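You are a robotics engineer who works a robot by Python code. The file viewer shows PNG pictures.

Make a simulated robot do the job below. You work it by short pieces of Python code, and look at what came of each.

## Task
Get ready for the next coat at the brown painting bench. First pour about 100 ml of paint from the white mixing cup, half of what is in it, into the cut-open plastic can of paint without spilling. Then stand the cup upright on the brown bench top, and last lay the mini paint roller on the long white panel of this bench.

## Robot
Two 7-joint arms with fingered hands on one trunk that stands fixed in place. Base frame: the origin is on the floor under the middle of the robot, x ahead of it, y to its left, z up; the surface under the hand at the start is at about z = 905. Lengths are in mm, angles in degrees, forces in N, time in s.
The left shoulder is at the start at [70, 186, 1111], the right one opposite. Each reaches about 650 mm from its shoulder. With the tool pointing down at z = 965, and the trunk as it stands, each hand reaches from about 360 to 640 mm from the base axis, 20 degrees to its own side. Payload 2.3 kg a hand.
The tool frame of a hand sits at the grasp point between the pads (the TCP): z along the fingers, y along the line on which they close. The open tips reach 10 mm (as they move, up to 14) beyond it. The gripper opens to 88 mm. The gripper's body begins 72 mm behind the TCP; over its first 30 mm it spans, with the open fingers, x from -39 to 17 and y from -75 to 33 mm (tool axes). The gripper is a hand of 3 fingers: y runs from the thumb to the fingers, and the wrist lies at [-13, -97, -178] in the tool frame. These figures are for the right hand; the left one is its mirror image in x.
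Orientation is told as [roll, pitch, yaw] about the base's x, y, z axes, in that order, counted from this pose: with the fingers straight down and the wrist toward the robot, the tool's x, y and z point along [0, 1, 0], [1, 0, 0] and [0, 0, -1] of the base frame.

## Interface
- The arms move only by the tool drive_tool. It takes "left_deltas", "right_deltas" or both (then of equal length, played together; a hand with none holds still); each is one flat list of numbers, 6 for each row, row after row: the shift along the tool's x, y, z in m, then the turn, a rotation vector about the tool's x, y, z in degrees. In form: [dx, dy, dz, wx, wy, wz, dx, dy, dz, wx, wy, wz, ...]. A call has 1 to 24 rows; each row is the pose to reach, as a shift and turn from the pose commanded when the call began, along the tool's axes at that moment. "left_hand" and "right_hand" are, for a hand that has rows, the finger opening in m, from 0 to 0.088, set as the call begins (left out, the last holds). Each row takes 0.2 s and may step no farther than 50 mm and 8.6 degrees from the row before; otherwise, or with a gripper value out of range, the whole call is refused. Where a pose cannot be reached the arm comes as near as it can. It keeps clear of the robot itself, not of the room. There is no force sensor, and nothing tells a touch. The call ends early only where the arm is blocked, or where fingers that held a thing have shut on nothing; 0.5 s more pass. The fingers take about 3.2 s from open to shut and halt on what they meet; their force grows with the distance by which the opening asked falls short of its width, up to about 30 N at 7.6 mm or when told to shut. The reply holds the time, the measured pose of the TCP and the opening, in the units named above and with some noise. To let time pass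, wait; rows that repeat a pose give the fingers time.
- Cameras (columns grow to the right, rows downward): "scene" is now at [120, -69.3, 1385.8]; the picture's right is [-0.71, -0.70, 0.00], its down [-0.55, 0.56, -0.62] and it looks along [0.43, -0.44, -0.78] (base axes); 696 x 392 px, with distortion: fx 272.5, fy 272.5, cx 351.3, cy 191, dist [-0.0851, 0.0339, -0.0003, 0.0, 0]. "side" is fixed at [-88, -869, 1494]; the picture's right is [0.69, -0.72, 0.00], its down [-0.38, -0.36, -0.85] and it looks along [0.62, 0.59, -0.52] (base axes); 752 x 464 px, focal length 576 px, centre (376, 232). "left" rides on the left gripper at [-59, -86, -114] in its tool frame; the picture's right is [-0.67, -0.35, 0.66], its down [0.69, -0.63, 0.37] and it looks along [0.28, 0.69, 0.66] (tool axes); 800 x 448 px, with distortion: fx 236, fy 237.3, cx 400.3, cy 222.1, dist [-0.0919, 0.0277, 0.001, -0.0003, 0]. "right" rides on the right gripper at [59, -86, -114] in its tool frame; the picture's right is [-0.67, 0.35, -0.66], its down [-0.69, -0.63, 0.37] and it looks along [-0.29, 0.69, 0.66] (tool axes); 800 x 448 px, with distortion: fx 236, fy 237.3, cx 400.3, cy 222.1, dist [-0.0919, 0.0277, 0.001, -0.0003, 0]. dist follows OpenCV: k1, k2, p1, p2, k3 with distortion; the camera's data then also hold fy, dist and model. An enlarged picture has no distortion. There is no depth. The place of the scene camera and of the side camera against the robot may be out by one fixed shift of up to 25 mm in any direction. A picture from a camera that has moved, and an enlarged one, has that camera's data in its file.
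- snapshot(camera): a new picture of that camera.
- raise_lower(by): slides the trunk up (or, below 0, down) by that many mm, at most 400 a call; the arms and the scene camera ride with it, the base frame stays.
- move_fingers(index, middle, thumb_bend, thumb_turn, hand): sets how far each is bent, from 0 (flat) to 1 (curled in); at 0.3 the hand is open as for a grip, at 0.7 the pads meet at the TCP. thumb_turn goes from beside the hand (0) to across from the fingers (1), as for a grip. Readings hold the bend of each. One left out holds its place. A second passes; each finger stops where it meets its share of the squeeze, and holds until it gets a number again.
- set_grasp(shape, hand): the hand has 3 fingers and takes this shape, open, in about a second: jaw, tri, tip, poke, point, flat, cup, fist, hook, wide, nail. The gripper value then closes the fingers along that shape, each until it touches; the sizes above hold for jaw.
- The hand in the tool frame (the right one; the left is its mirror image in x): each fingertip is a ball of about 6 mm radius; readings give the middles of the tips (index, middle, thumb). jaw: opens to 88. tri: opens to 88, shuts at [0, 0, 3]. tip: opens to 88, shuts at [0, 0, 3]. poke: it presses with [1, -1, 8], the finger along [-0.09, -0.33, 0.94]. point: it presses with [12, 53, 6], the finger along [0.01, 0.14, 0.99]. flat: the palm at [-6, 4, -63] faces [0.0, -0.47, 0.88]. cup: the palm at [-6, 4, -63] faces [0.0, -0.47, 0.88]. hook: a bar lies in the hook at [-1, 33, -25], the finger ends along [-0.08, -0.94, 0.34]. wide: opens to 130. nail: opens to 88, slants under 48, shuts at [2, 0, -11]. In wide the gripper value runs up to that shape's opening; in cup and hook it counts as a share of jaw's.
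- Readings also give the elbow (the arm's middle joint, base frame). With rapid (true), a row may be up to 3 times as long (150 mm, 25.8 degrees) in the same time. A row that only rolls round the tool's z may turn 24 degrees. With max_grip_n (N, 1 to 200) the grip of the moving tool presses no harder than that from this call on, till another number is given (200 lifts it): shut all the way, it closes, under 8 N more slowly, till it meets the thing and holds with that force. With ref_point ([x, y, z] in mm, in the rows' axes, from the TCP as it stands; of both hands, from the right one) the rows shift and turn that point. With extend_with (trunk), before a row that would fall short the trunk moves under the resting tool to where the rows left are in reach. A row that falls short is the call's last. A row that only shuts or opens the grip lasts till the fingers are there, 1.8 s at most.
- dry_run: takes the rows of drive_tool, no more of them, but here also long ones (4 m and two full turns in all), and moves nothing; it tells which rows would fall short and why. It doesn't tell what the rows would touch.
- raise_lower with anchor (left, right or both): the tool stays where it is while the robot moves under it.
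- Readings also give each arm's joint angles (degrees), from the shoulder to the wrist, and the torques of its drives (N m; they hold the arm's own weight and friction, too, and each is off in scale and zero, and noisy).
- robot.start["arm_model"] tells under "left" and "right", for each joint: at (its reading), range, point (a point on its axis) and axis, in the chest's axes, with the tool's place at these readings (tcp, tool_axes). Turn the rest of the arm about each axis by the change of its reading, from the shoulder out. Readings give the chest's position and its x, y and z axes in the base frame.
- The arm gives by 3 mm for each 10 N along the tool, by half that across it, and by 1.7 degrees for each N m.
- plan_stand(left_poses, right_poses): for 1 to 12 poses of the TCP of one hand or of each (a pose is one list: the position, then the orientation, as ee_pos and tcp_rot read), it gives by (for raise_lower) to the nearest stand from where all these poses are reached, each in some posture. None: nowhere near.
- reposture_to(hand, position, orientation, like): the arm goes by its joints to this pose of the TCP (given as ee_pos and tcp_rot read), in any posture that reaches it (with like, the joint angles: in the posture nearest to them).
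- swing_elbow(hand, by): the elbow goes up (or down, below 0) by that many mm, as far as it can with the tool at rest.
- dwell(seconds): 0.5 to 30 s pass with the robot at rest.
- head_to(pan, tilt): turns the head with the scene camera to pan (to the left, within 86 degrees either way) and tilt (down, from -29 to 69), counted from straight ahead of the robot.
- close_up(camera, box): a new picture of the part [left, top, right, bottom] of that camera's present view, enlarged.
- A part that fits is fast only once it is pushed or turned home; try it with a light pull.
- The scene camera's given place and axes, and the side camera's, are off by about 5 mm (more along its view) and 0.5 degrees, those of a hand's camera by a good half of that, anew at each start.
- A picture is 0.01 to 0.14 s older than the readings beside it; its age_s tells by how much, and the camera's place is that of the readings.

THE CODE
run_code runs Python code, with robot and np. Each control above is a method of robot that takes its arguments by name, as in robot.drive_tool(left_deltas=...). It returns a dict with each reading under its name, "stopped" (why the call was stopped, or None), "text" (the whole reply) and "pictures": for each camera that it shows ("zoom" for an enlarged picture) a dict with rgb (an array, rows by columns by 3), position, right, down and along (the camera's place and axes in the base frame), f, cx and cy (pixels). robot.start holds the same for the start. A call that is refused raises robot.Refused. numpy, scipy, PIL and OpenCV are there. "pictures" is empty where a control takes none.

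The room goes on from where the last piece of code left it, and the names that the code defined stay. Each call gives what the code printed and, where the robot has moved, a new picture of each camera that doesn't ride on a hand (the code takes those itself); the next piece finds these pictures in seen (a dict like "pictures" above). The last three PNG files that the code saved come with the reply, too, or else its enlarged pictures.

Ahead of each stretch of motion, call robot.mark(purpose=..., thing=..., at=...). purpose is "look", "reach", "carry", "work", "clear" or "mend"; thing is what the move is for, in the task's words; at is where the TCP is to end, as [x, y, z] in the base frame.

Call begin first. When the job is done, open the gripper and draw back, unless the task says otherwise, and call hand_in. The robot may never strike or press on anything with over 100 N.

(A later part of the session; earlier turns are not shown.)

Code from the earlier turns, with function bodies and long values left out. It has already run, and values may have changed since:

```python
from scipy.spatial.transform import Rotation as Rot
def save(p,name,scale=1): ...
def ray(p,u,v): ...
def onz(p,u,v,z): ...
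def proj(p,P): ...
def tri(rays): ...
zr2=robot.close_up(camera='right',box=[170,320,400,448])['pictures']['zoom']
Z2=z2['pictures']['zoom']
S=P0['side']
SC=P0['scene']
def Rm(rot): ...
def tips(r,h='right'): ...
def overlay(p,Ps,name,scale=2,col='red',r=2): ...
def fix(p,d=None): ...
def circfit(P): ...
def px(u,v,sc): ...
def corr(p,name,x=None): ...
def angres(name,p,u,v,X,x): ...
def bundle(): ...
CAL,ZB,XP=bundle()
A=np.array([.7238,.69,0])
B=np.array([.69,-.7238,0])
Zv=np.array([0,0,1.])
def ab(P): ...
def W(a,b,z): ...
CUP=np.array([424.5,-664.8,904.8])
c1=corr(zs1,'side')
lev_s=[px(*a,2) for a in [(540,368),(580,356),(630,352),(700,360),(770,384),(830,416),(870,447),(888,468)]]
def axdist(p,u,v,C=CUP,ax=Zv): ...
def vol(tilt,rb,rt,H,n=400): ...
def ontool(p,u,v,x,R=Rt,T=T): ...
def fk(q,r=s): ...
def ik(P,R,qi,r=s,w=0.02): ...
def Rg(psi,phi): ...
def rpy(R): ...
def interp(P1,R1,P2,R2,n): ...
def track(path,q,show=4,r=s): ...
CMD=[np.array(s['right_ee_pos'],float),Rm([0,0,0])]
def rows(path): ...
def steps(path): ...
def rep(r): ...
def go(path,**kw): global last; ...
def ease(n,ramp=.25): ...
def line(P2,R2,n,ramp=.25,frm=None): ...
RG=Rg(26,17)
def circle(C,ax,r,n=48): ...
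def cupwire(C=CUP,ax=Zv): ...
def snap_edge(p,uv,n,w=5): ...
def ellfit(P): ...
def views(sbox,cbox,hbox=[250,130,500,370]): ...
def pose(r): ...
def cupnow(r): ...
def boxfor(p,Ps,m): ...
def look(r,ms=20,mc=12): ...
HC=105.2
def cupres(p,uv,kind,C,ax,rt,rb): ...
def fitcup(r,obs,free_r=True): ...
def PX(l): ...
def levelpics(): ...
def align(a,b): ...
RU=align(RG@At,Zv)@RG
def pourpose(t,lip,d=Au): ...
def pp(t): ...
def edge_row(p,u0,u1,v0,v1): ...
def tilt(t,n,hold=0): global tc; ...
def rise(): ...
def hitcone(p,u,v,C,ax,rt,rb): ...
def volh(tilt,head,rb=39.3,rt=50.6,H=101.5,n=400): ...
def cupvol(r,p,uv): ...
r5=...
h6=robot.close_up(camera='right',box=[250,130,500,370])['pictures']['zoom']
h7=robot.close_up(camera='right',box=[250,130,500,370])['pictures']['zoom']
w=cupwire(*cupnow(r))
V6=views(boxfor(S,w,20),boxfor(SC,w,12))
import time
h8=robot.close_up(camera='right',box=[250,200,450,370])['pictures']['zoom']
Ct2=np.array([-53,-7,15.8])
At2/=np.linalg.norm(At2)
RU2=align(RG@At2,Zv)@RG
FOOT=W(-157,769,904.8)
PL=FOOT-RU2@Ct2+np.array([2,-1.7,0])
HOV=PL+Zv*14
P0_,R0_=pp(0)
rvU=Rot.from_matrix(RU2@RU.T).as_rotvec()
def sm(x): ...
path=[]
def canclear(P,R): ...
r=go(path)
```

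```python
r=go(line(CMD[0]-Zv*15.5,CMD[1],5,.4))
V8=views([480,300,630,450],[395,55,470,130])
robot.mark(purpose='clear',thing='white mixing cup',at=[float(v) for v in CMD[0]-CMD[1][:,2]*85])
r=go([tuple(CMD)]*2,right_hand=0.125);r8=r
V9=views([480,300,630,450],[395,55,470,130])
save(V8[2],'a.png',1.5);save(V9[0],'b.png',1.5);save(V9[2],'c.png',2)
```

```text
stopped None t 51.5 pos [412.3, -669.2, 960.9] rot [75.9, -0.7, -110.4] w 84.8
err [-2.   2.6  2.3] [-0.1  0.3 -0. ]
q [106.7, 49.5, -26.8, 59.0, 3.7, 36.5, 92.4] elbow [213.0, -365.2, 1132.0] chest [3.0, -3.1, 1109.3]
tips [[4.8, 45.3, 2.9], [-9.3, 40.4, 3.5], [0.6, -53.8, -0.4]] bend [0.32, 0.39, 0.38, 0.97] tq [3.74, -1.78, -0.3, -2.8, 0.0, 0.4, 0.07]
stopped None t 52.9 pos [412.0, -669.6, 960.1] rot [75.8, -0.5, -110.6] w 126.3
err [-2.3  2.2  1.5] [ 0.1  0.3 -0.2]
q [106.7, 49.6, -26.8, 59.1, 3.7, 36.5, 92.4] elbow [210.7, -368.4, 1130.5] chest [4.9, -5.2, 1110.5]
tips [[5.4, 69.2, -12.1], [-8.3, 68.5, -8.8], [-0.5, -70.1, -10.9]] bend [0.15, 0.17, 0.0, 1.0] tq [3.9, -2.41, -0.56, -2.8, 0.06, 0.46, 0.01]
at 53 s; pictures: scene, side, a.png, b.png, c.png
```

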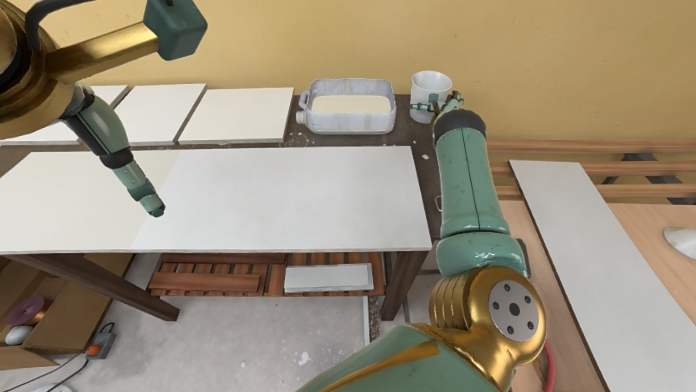

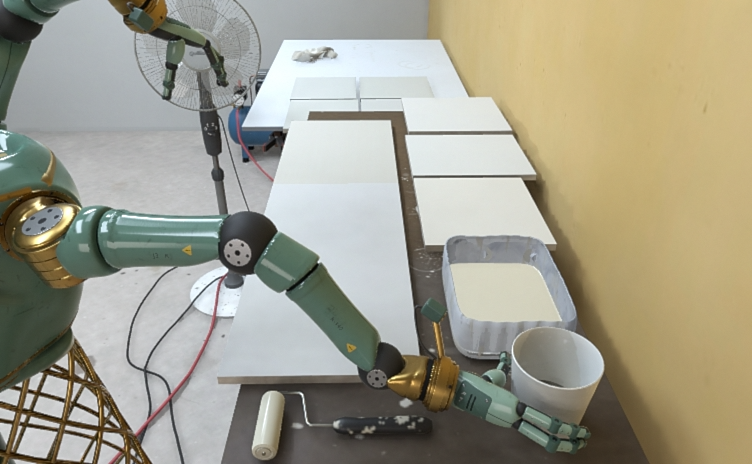

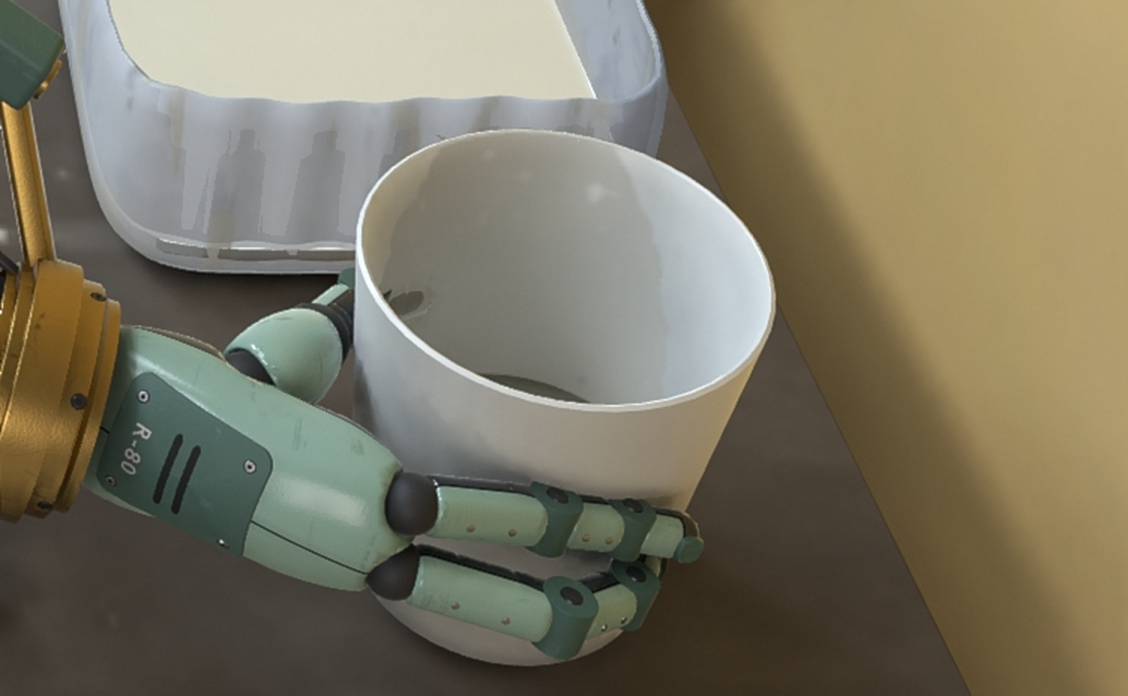

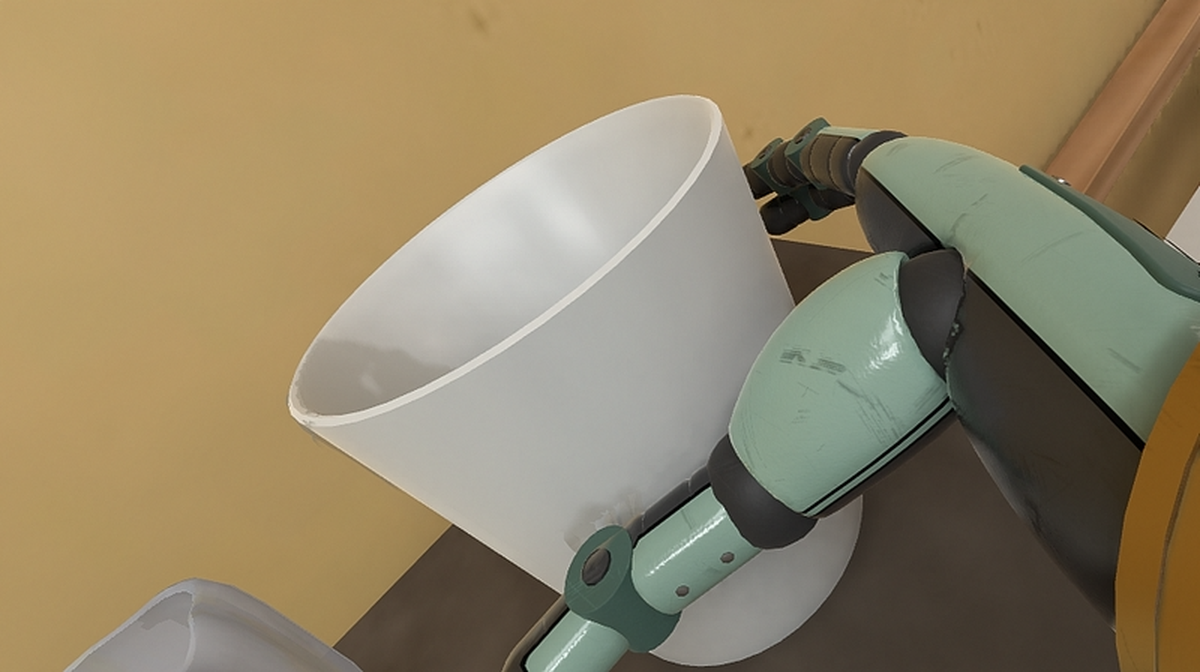

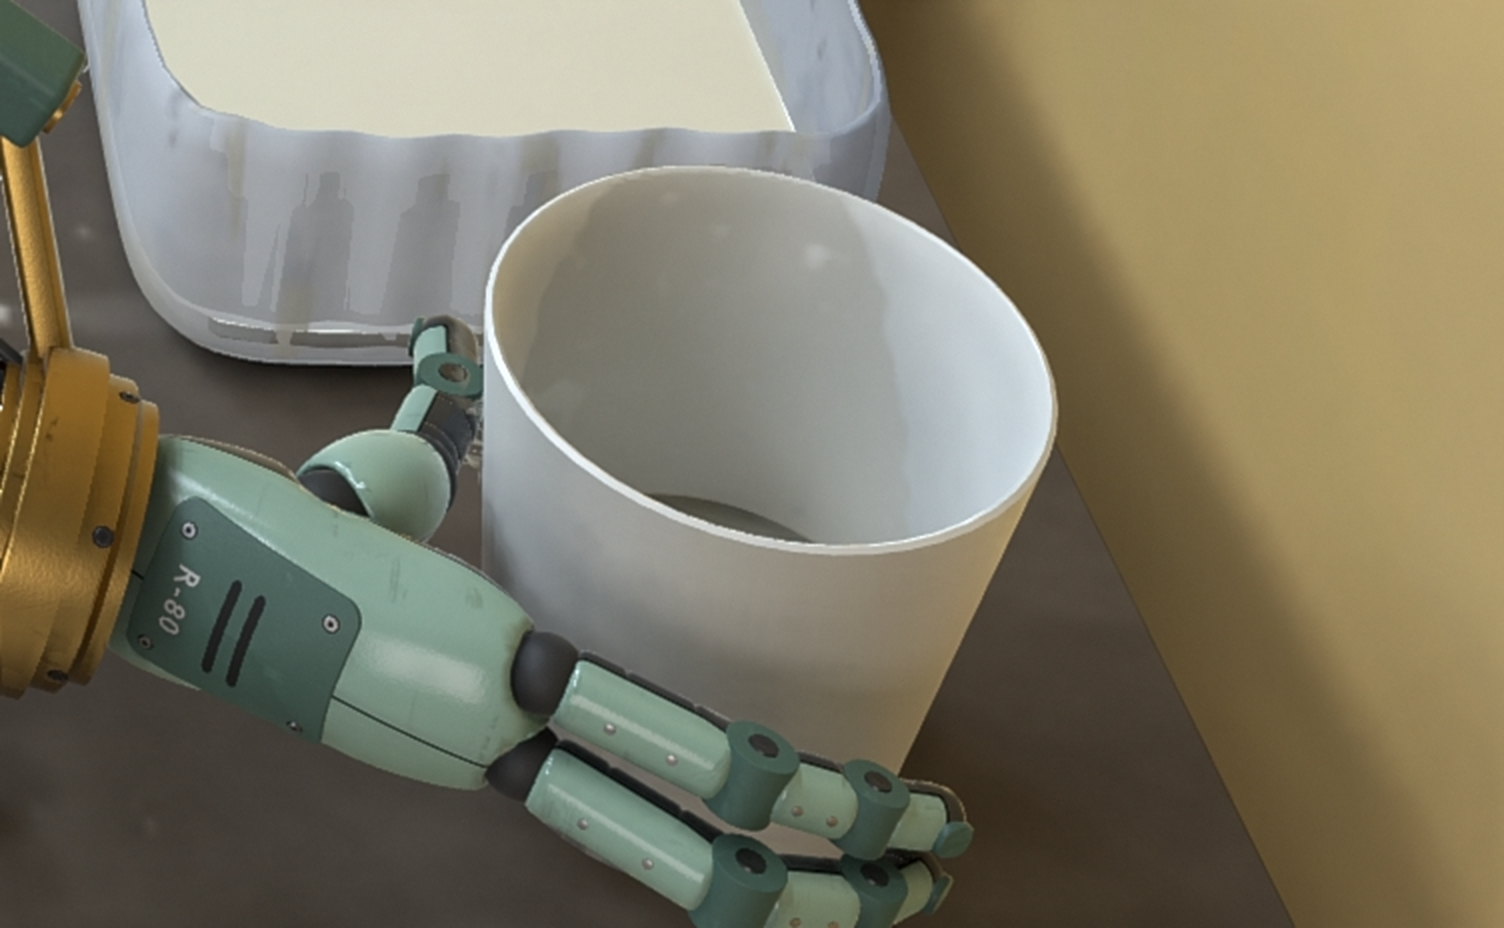

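```python
c9=corr(V9[2],'side')
rim9=PX([(485,305),(500,250),(550,200),(620,172),(700,166),(800,179),(900,215),(985,275),(1040,345),(1058,410),(1040,475),(980,527),(870,555),(760,543),(660,508),(570,448),(505,372)])
cx,rr,sd=circfit(np.array([onz(c9,u,v,1010) for u,v in rim9]));print(cx,rr,sd)
CUP2=np.r_[cx,904.8];print(ab(CUP2))
hl=[hitcone(c9,u,v,CUP2,Zv,50.6,38.9)[2]-904.8 for u,v in PX([(660,494),(700,497),(745,509),(785,526),(808,538)])]
h0=[hitcone(c1,u,v,CUP,Zv,50.6,38.9)[2]-904.8 for u,v in lev_s]
def vup(h1,h2):
    a,b=[38.9+11.7*h/HC for h in (h1,h2)];return np.pi*(h2-h1)*(a*a+a*b+b*b)/3000
print(np.array(hl),np.array(h0),'poured',vup(np.mean(hl),np.mean(h0)))
cz2=corr(Z2,'side');czr=corr(zr2,'right')
HF=XP['handlefront'];HE,e=tri([ray(cz2,666,341),ray(czr,*px(1088,285,1.5))]);print(ab(HF),ab(HE),e)
for u,v1,v2 in [(395,316,372),(440,319,369),(520,315,369),(630,313,370)]:
    o,d1=ray(cz2,u,v1);o,d2=ray(cz2,u,v2);X=onz(cz2,u,(v1+v2)/2,915.5);print(ab(X),'dia',np.linalg.norm(d1-d2)*np.linalg.norm(X-o))
print('head',ab(onz(cz2,137,431,922)),ab(onz(cz2,100,425,922)),ab(onz(cz2,176,425,922)),ab(onz(cz2,167,258,922)))
RR=Rg(0,90);GH=W(-179,545,920);HV=GH+Zv*55
P1,R1=CMD[0].copy(),CMD[1].copy();rv=Rot.from_matrix(R1.T@RR).as_rotvec()
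cp=[P1,P1-R1[:,2]*120+Zv*5,HV+Zv*45+B*50,HV]
def bez(cp,k): return (1-k)**3*cp[0]+3*k*(1-k)**2*cp[1]+3*k*k*(1-k)*cp[2]+k**3*cp[3]
n=19;ks=ease(n,.3);kr=np.r_[np.zeros(4),ease(n-4,.3)]
path=[(bez(cp,k),R1@Rot.from_rotvec(rv*m).as_matrix()) for k,m in zip(ks,kr)]
HW=np.array([[0,-70,-11],[0,-60,-28],[0,-45,-52],[5,69,-12],[-9,69,-10],[8,60,-45],[59,-86,-114],[-13,-52,-118],[-20,25,-70]]);HWr=np.array([7,10,11,7,7,10,25,38,12])
for P,R in path:
    X=P+HW@R.T;h=np.clip(X[:,2]-904.8,0,HC)
    dc=np.hypot(np.linalg.norm(X[:,:2]-cx,axis=1)-(40.8+11.6*h/HC),np.maximum(0,X[:,2]-1010))-HWr
    print(ab(P).round(),round(dc.min()),dc.argmin(),round((X[:,2]-HWr).min()),ab(X[0]).round())
print(steps(path))
PLR=W(20,505,938)
print(robot.dry_run(right_deltas=rows(path+[(GH,RR),(GH+Zv*70,RR),(PLR+Zv*50,RR),(PLR,RR),(PLR+Zv*130,RR)]))['text'])
```

```text
[ 423.2 -670.4] 52.00403708788572 0.4897863545391289
[-156.3  777.3  904.8]
[23.8 24.1 24.  23.8 23.9] [40.8 41.3 41.3 41.3 40.9 41.  41.2 40.7] poured 97.42111064788554
[-179.6  513.   916. ] [-175.9  635.2  914.5] [np.float64(0.9879995542167225), np.float64(0.9879995542168453)]
[-179.6  528.2  915.5] dia 20.73667971318402
[-179.5  545.8  915.5] dia 18.514816827642672
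[-178.3  577.   915.5] dia 20.02836408669708
[-177.9  620.1  915.5] dia 21.15916240881783
head [-225.2  435.8  922. ] [-222.6  421.7  922. ] [-222.5  449.7  922. ] [-142.3  433.9  922. ]
[-165.  770.  959.] 10 1 936 [-106.  730.  961.]
[-168.  764.  961.] 13 1 938 [-109.  724.  963.]
[-172.  754.  965.] 21 1 942 [-114.  714.  967.]
[-177.  740.  969.] 31 0 946 [-119.  700.  971.]
[-182.  723.  974.] 42 3 954 [-124.  683.  977.]
[-187.  703.  981.] 54 3 965 [-128.  664.  984.]
[-190.  683.  986.] 68 3 973 [-130.  645.  992.]
[-191.  664.  991.] 81 3 978 [-130.  629.  999.]
[-191.  647.  995.] 95 3 982 [-128.  615. 1005.]
[-190.  630.  997.] 108 3 986 [-126.  601. 1009.]
[-188.  614.  998.] 122 3 988 [-123.  589. 1012.]
[-186.  599.  998.] 135 3 989 [-119.  578. 1012.]
[-183.  584.  996.] 148 3 989 [-116.  569. 1010.]
[-181.  572.  992.] 160 3 987 [-113.  560. 1006.]
[-180.  562.  987.] 154 6 985 [-111.  554. 1001.]
[-179.  554.  982.] 144 6 982 [-110.  550.  995.]
[-179.  549.  978.] 136 6 980 [-109.  547.  990.]
[-179.  546.  976.] 131 6 979 [-109.  546.  987.]
[-179.  545.  975.] 129 6 978 [-109.  545.  986.]
(np.float64(21.47348006835726), np.float64(7.569665356133959))
every row is in reach
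right fingertips at the last pose, as now bent (base frame): [[314.0, -401.0, 1080.0], [305.0, -391.0, 1078.0], [412.0, -302.0, 1080.0]]
at 53 s; pictures: scene, side
```

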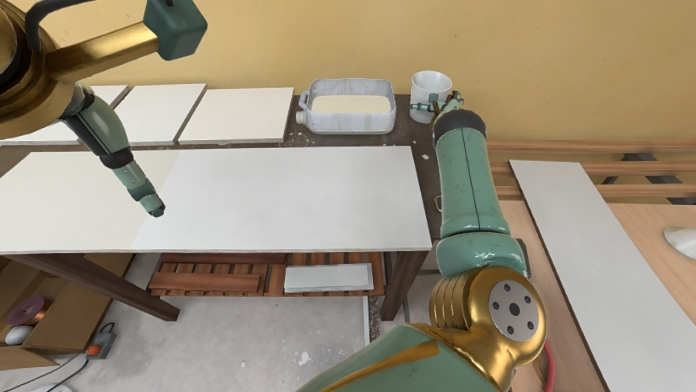

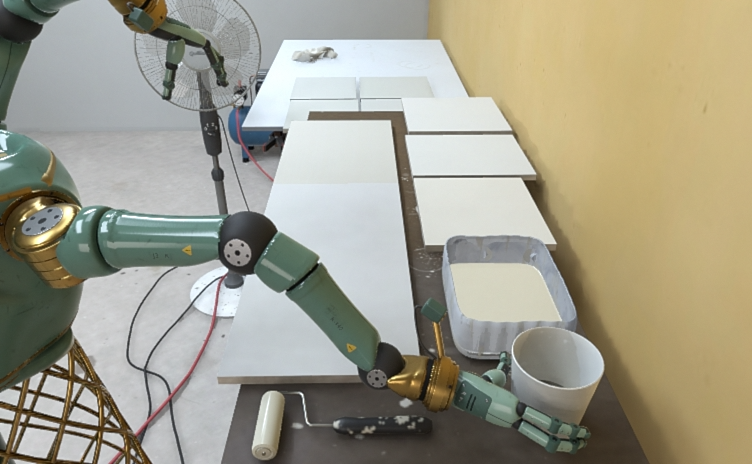

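```python
robot.mark(purpose='reach',thing='mini paint roller',at=[float(v) for v in GH])
r=go(path)
r=robot.set_grasp(shape='jaw',hand='right');rep(r);r10=r
hr=robot.close_up(camera='right',box=[230,200,560,448])['pictures']['zoom']
sr=robot.close_up(camera='side',box=[240,320,470,464])['pictures']['zoom']
cr_=robot.close_up(camera='scene',box=[380,120,520,235])['pictures']['zoom']
HL=np.array([HF+(HE-HF)*k for k in np.linspace(0,1,9)])
overlay(corr(hr,'right'),np.vstack([HL,tips(r)]),'a.png');overlay(corr(sr,'side'),np.vstack([HL,tips(r)]),'b.png');overlay(corr(cr_,'scene'),np.vstack([HL,tips(r)]),'c.png')
```

```text
stopped None t 57.8 pos [244.0, -516.0, 975.4] rot [0.0, 0.0, -136.4] w 126.0
err [-2.5  2.   0.4] [ 0.  0. -0.]
q [134.5, 14.2, -56.4, 90.0, -9.2, -48.5, 91.4] elbow [236.0, -260.5, 1255.0] chest [4.6, -3.0, 1110.8]
tips [[4.3, 67.5, -10.1], [-8.3, 68.5, -8.8], [0.0, -69.3, -11.6]] bend [0.15, 0.17, 0.0, 1.0] tq [3.8, -2.92, -1.25, -2.15, -0.25, 0.03, 0.05]
stopped None t 58.7 pos [244.0, -515.9, 974.9] rot [0.1, 0.0, -136.3] w 80.0
err [-2.5  2.1 -0.1] [-0.1 -0.1  0.1]
q [134.5, 14.2, -56.4, 90.1, -9.2, -48.4, 91.5] elbow [236.0, -260.5, 1255.0] chest [4.6, -3.0, 1110.8]
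tips [[5.3, 50.4, 2.5], [-9.3, 50.7, 2.1], [0.5, -50.3, 1.0]] bend [0.31, 0.29, 0.34, 1.0] tq [4.19, -3.34, -1.44, -1.91, -0.24, 0.02, 0.03]
at 59 s; pictures: scene, side, a.png, b.png, c.png
```

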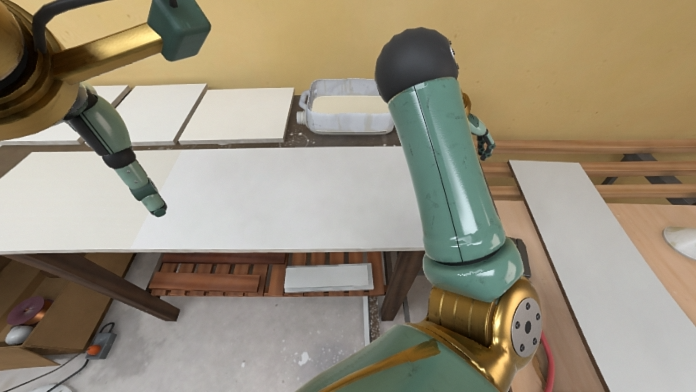

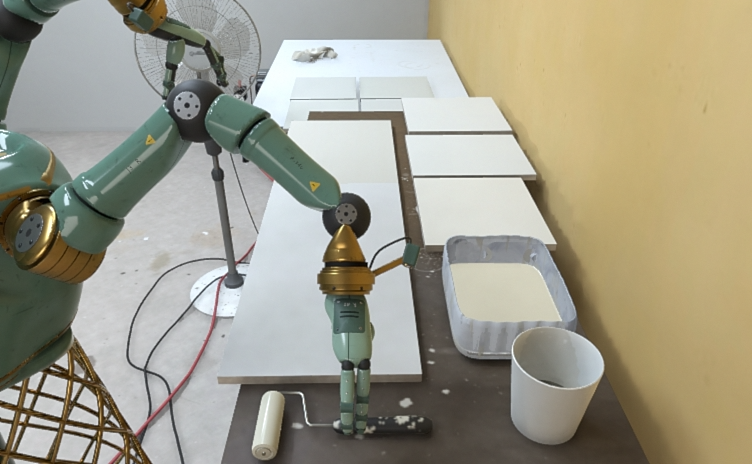

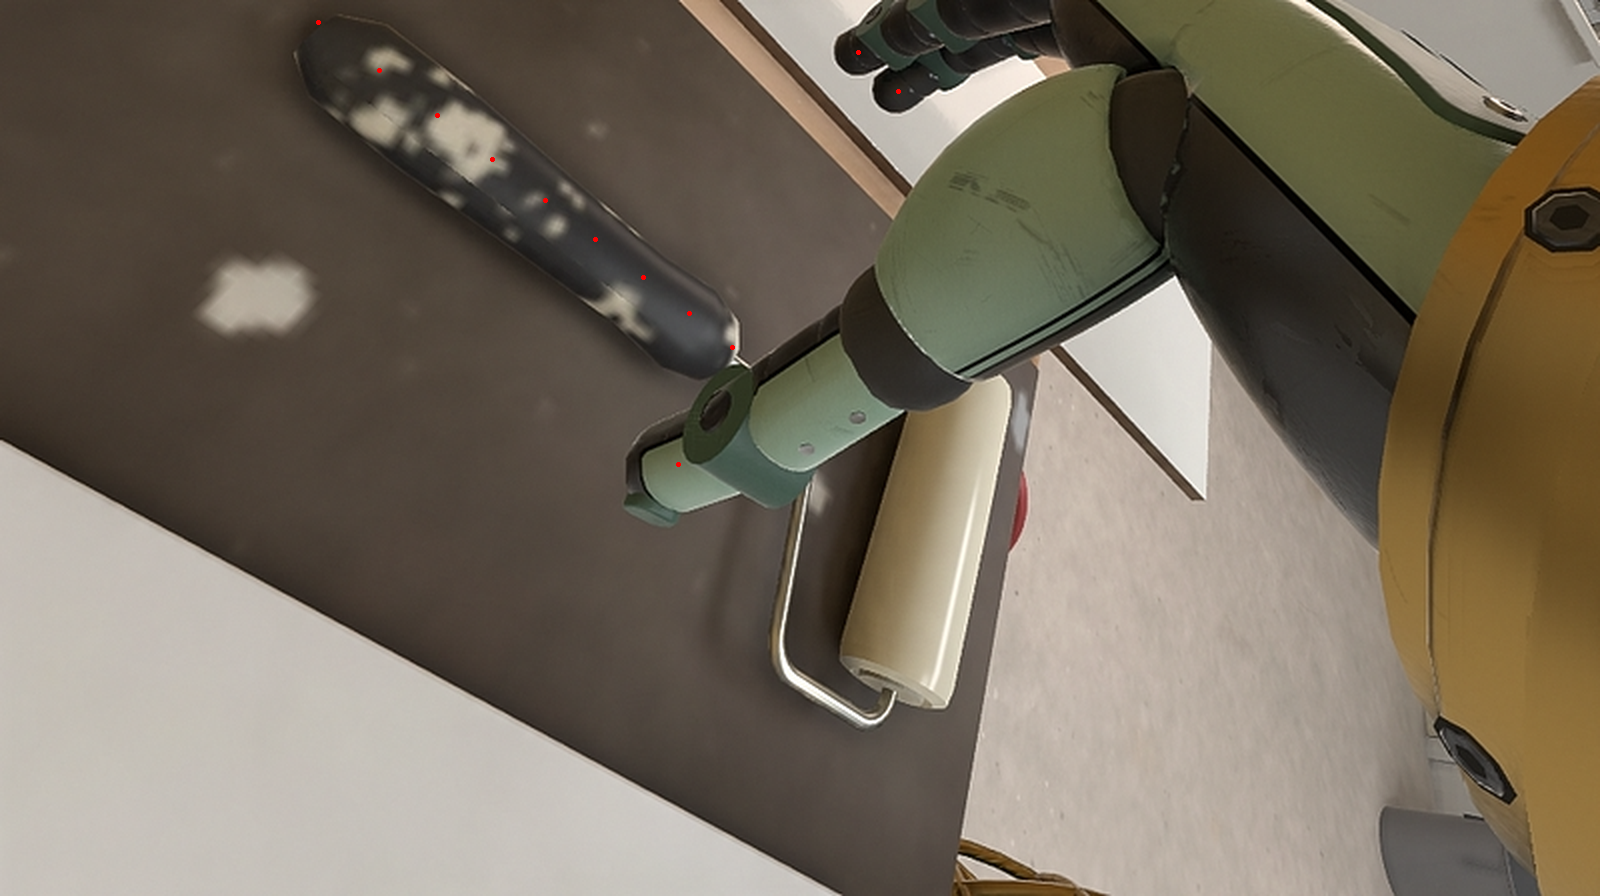

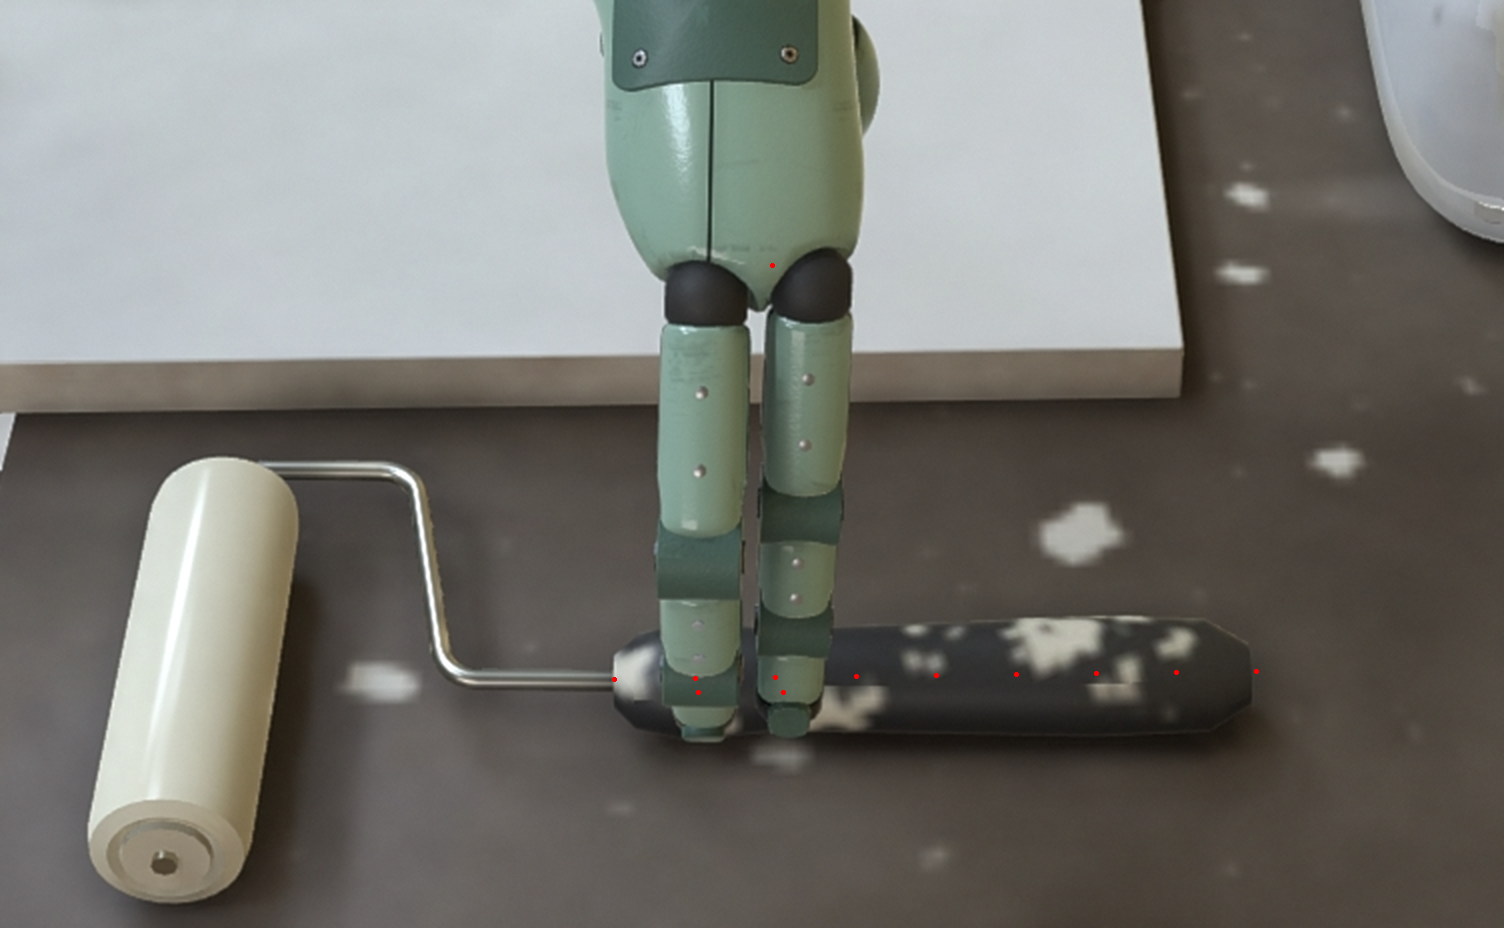

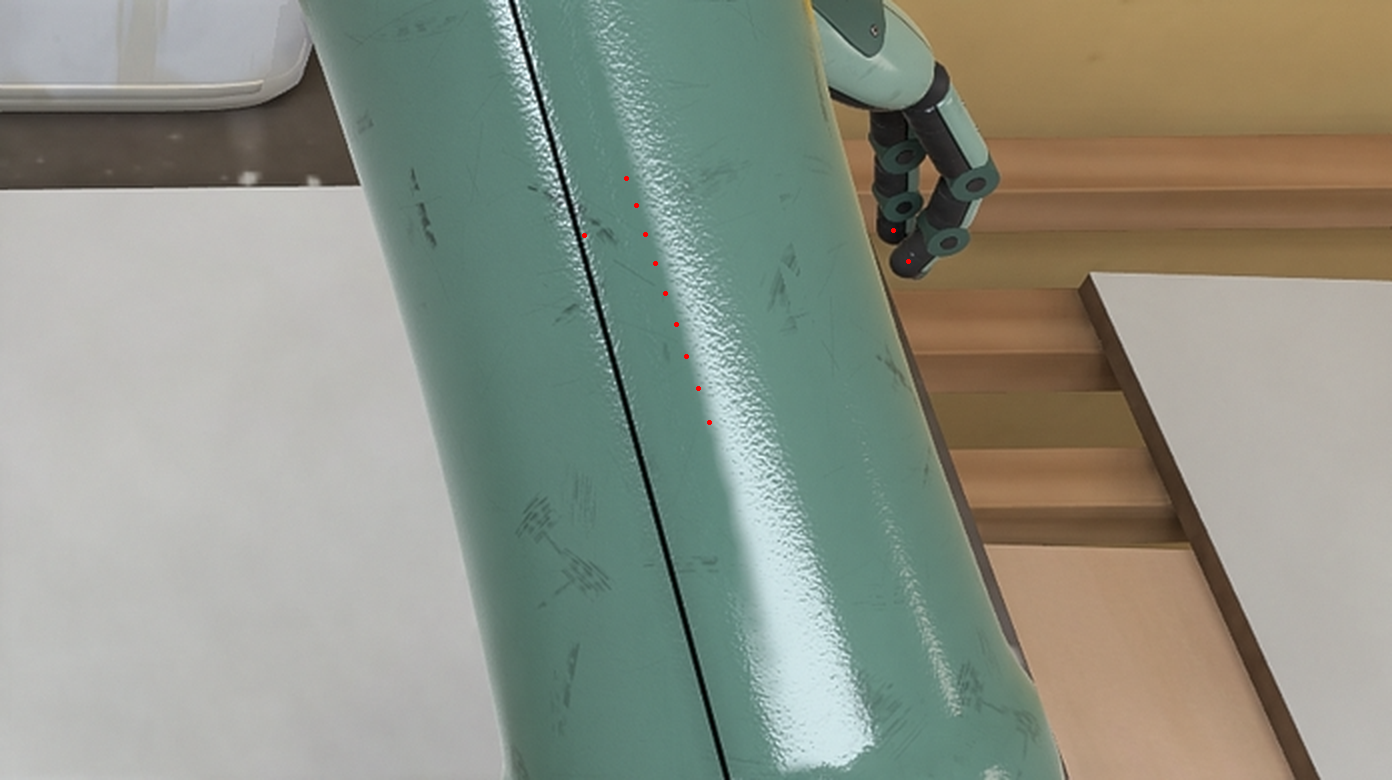

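```python
ch=corr(hr,'right');csr=corr(sr,'side')
for nm,a,b in [('spot1',(258,297),(1080,534)),('front',(730,355),(614,680)),('end',(308,35),(1250,674)),('bend2',(781,672),(412,476))]:
    X,e=tri([ray(ch,*px(*a,2)),ray(csr,*px(*b,2))]);print(nm,ab(X),np.array(e))
# panel end edge: intersect the two planes
def plane(p,a,b):
    o,d1=ray(p,*px(*a,2));o,d2=ray(p,*px(*b,2));n=np.cross(d1,d2);return o,n/np.linalg.norm(n)
o,n=plane(csr,(0,365),(1182,347))
for uv in [(0,438),(420,668),(830,893)]:
    o2,d=ray(ch,*px(*uv,2));print('panel top edge',ab(o2+d*((o-o2)@n)/(d@n)))
pb=onz(csr,*px(1180,397,2),904.5);o,d=ray(csr,*px(1183,347,2));print(ab(pb),ab(o+d*((pb-o)@A)/(d@A)))
print(ab(r10['right_ee_pos']),ab(CMD[0]))
```

```text
spot1 [-130.9  603.7  902.3] [0. 0.]
front [-178.3  512.4  914.5] [0.4 0.4]
end [-173.8  634.6  911.5] [0.3 0.3]
bend2 [-127.2  467.1  915.9] [2. 2.]
panel top edge [-94.2 614.7 917.4]
panel top edge [-95.9 540.4 917.1]
panel top edge [-98.3 434.  916.6]
[-95.5 626.1 904.5] [-95.5 626.1 919. ]
[-179.4  541.8  974.9] [-179.  545.  975.]
at 59 s; pictures: none, as the robot has not moved
```

```python
RR=Rg(2,90);GH=W(-177,546,918.5)
robot.mark(purpose='reach',thing='mini paint roller',at=[float(v) for v in GH])
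r=go(line(GH,RR,8,.35),right_hand=0.042);r11=r
hr2=robot.close_up(camera='right',box=[290,200,540,430])['pictures']['zoom']
sr2=robot.close_up(camera='side',box=[290,380,430,464])['pictures']['zoom']
print(ab(tips(r)))
overlay(corr(hr2,'right'),tips(r),'a.png');overlay(corr(sr2,'side'),tips(r),'b.png')
```

```text
stopped None t 60.9 pos [247.5, -516.5, 919.3] rot [0.2, -0.1, -134.7] w 41.8
err [-1.1  0.8  0.8] [-0.2 -0.1 -0.3]
q [125.8, 16.8, -52.1, 91.9, -7.3, -38.8, 94.9] elbow [252.0, -269.8, 1223.2] chest [4.8, -3.0, 1110.8]
tips [[4.3, 27.4, 3.7], [-9.2, 26.6, 4.0], [0.0, -26.9, 2.3]] bend [0.51, 0.51, 0.51, 1.0] tq [3.81, -2.39, -1.46, -1.38, -0.2, 0.05, 0.04]
[[-204.5  549.7  915.7]
 [-204.1  536.2  915.3]
 [-150.4  543.8  917. ]]
at 61 s; pictures: scene, side, a.png, b.png
```

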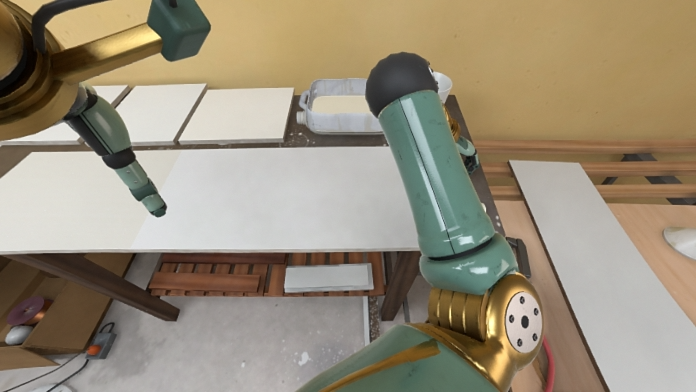

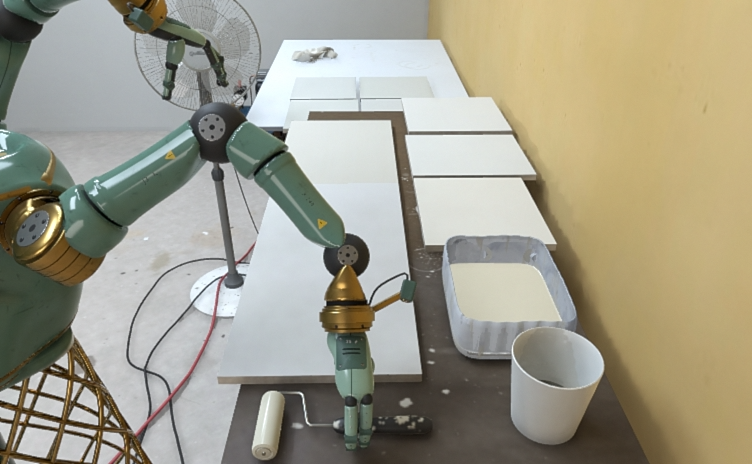

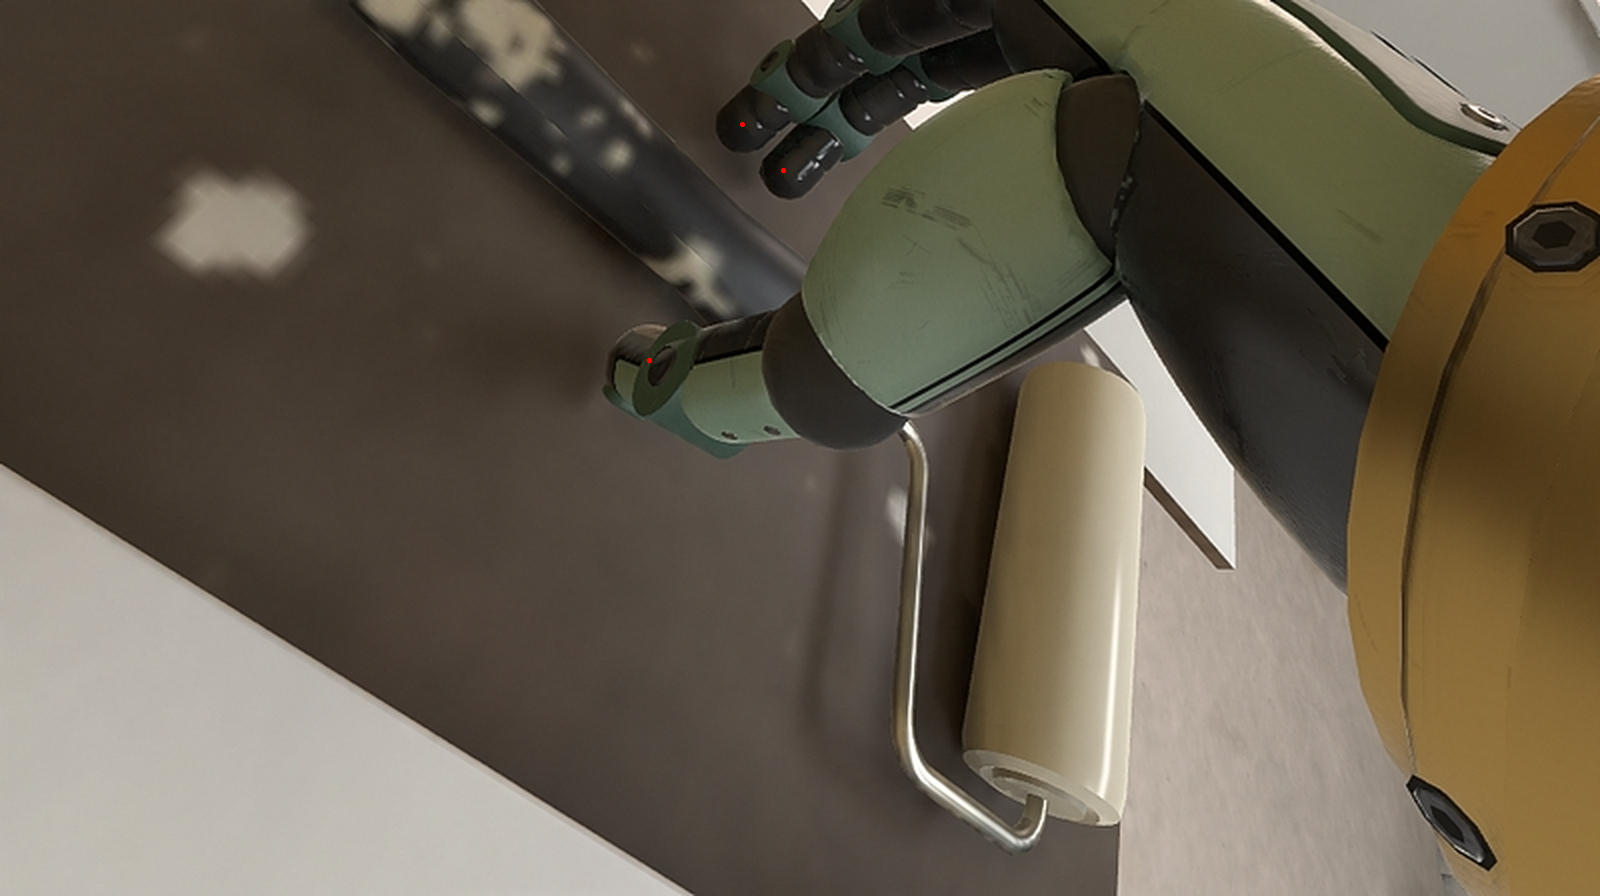

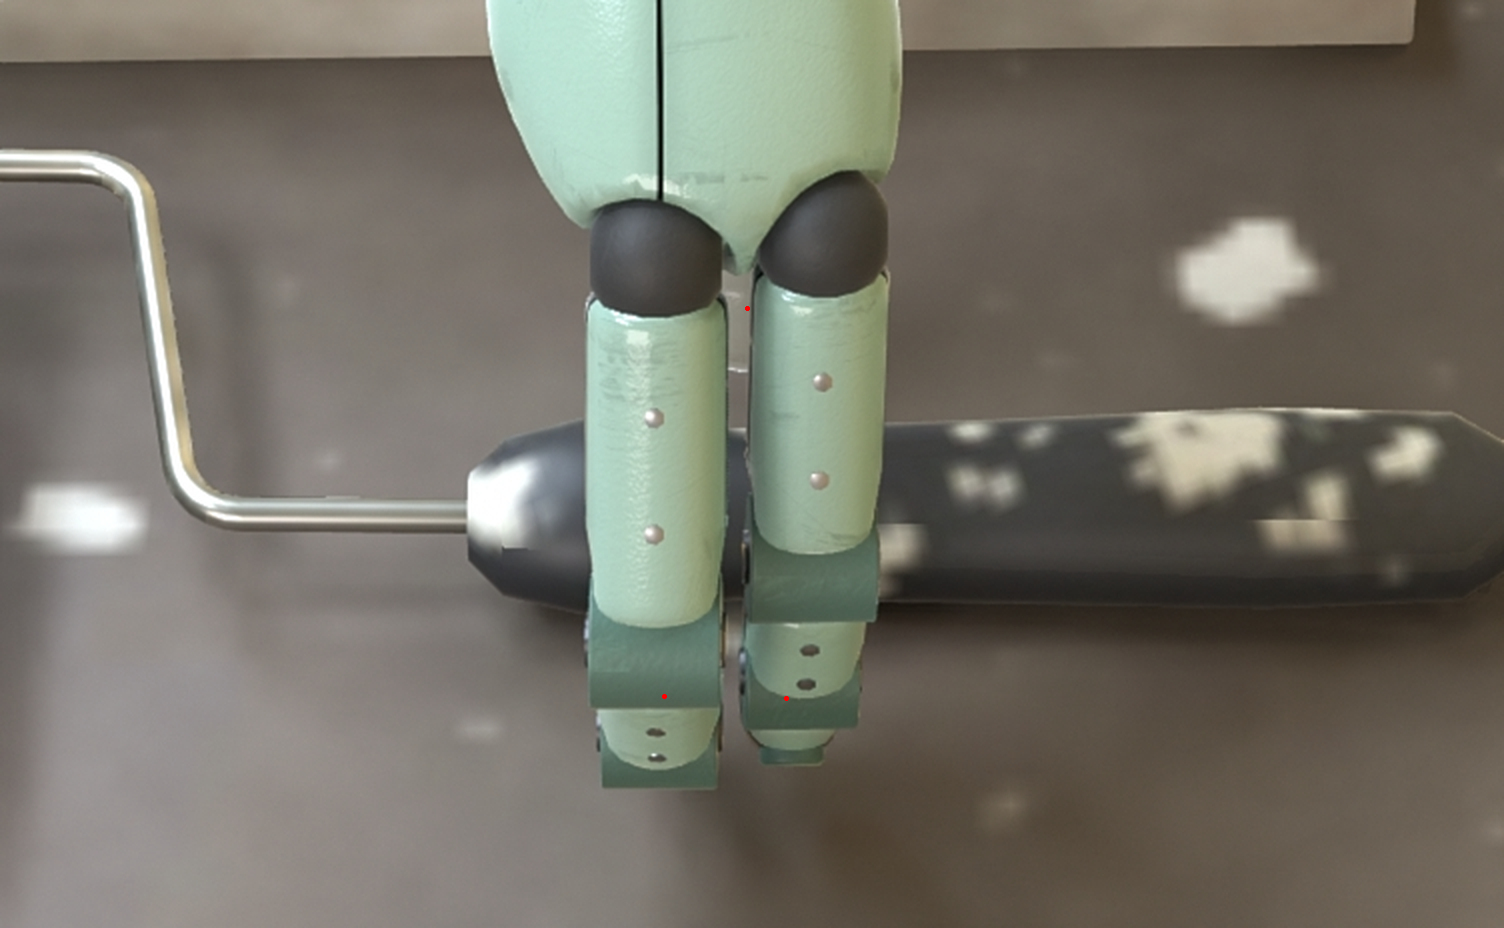

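```python
GH=GH-Zv*4.5
r=go(line(GH,RR,2,.5)+[(GH,RR)]*5,right_hand=0.0,max_grip_n=22);r12=r
hr3=robot.close_up(camera='right',box=[290,200,540,430])['pictures']['zoom']
sr3=robot.close_up(camera='side',box=[240,320,470,464])['pictures']['zoom']
print(ab(tips(r)))
overlay(corr(hr3,'right'),tips(r),'a.png');overlay(corr(sr3,'side'),tips(r),'b.png')
```

```text
stopped None t 62.8 pos [247.4, -515.6, 915.6] rot [0.1, -0.1, -134.7] w 12.8
err [-1.2  1.7  1.6] [-0.1 -0.  -0.3]
q [124.9, 17.2, -51.7, 91.6, -7.1, -38.3, 95.2] elbow [252.5, -269.7, 1222.1] chest [5.0, -3.0, 1110.8]
tips [[0.8, 10.2, 3.0], [-9.2, 9.1, 3.4], [0.1, -13.9, 2.0]] bend [0.67, 0.67, 0.62, 1.0] tq [4.53, -3.13, -1.61, -1.04, -0.21, -0.02, 0.02]
[[-186.9  545.   912.6]
 [-186.1  535.   912.2]
 [-162.8  543.6  913.6]]
at 63 s; pictures: scene, side, a.png, b.png
```

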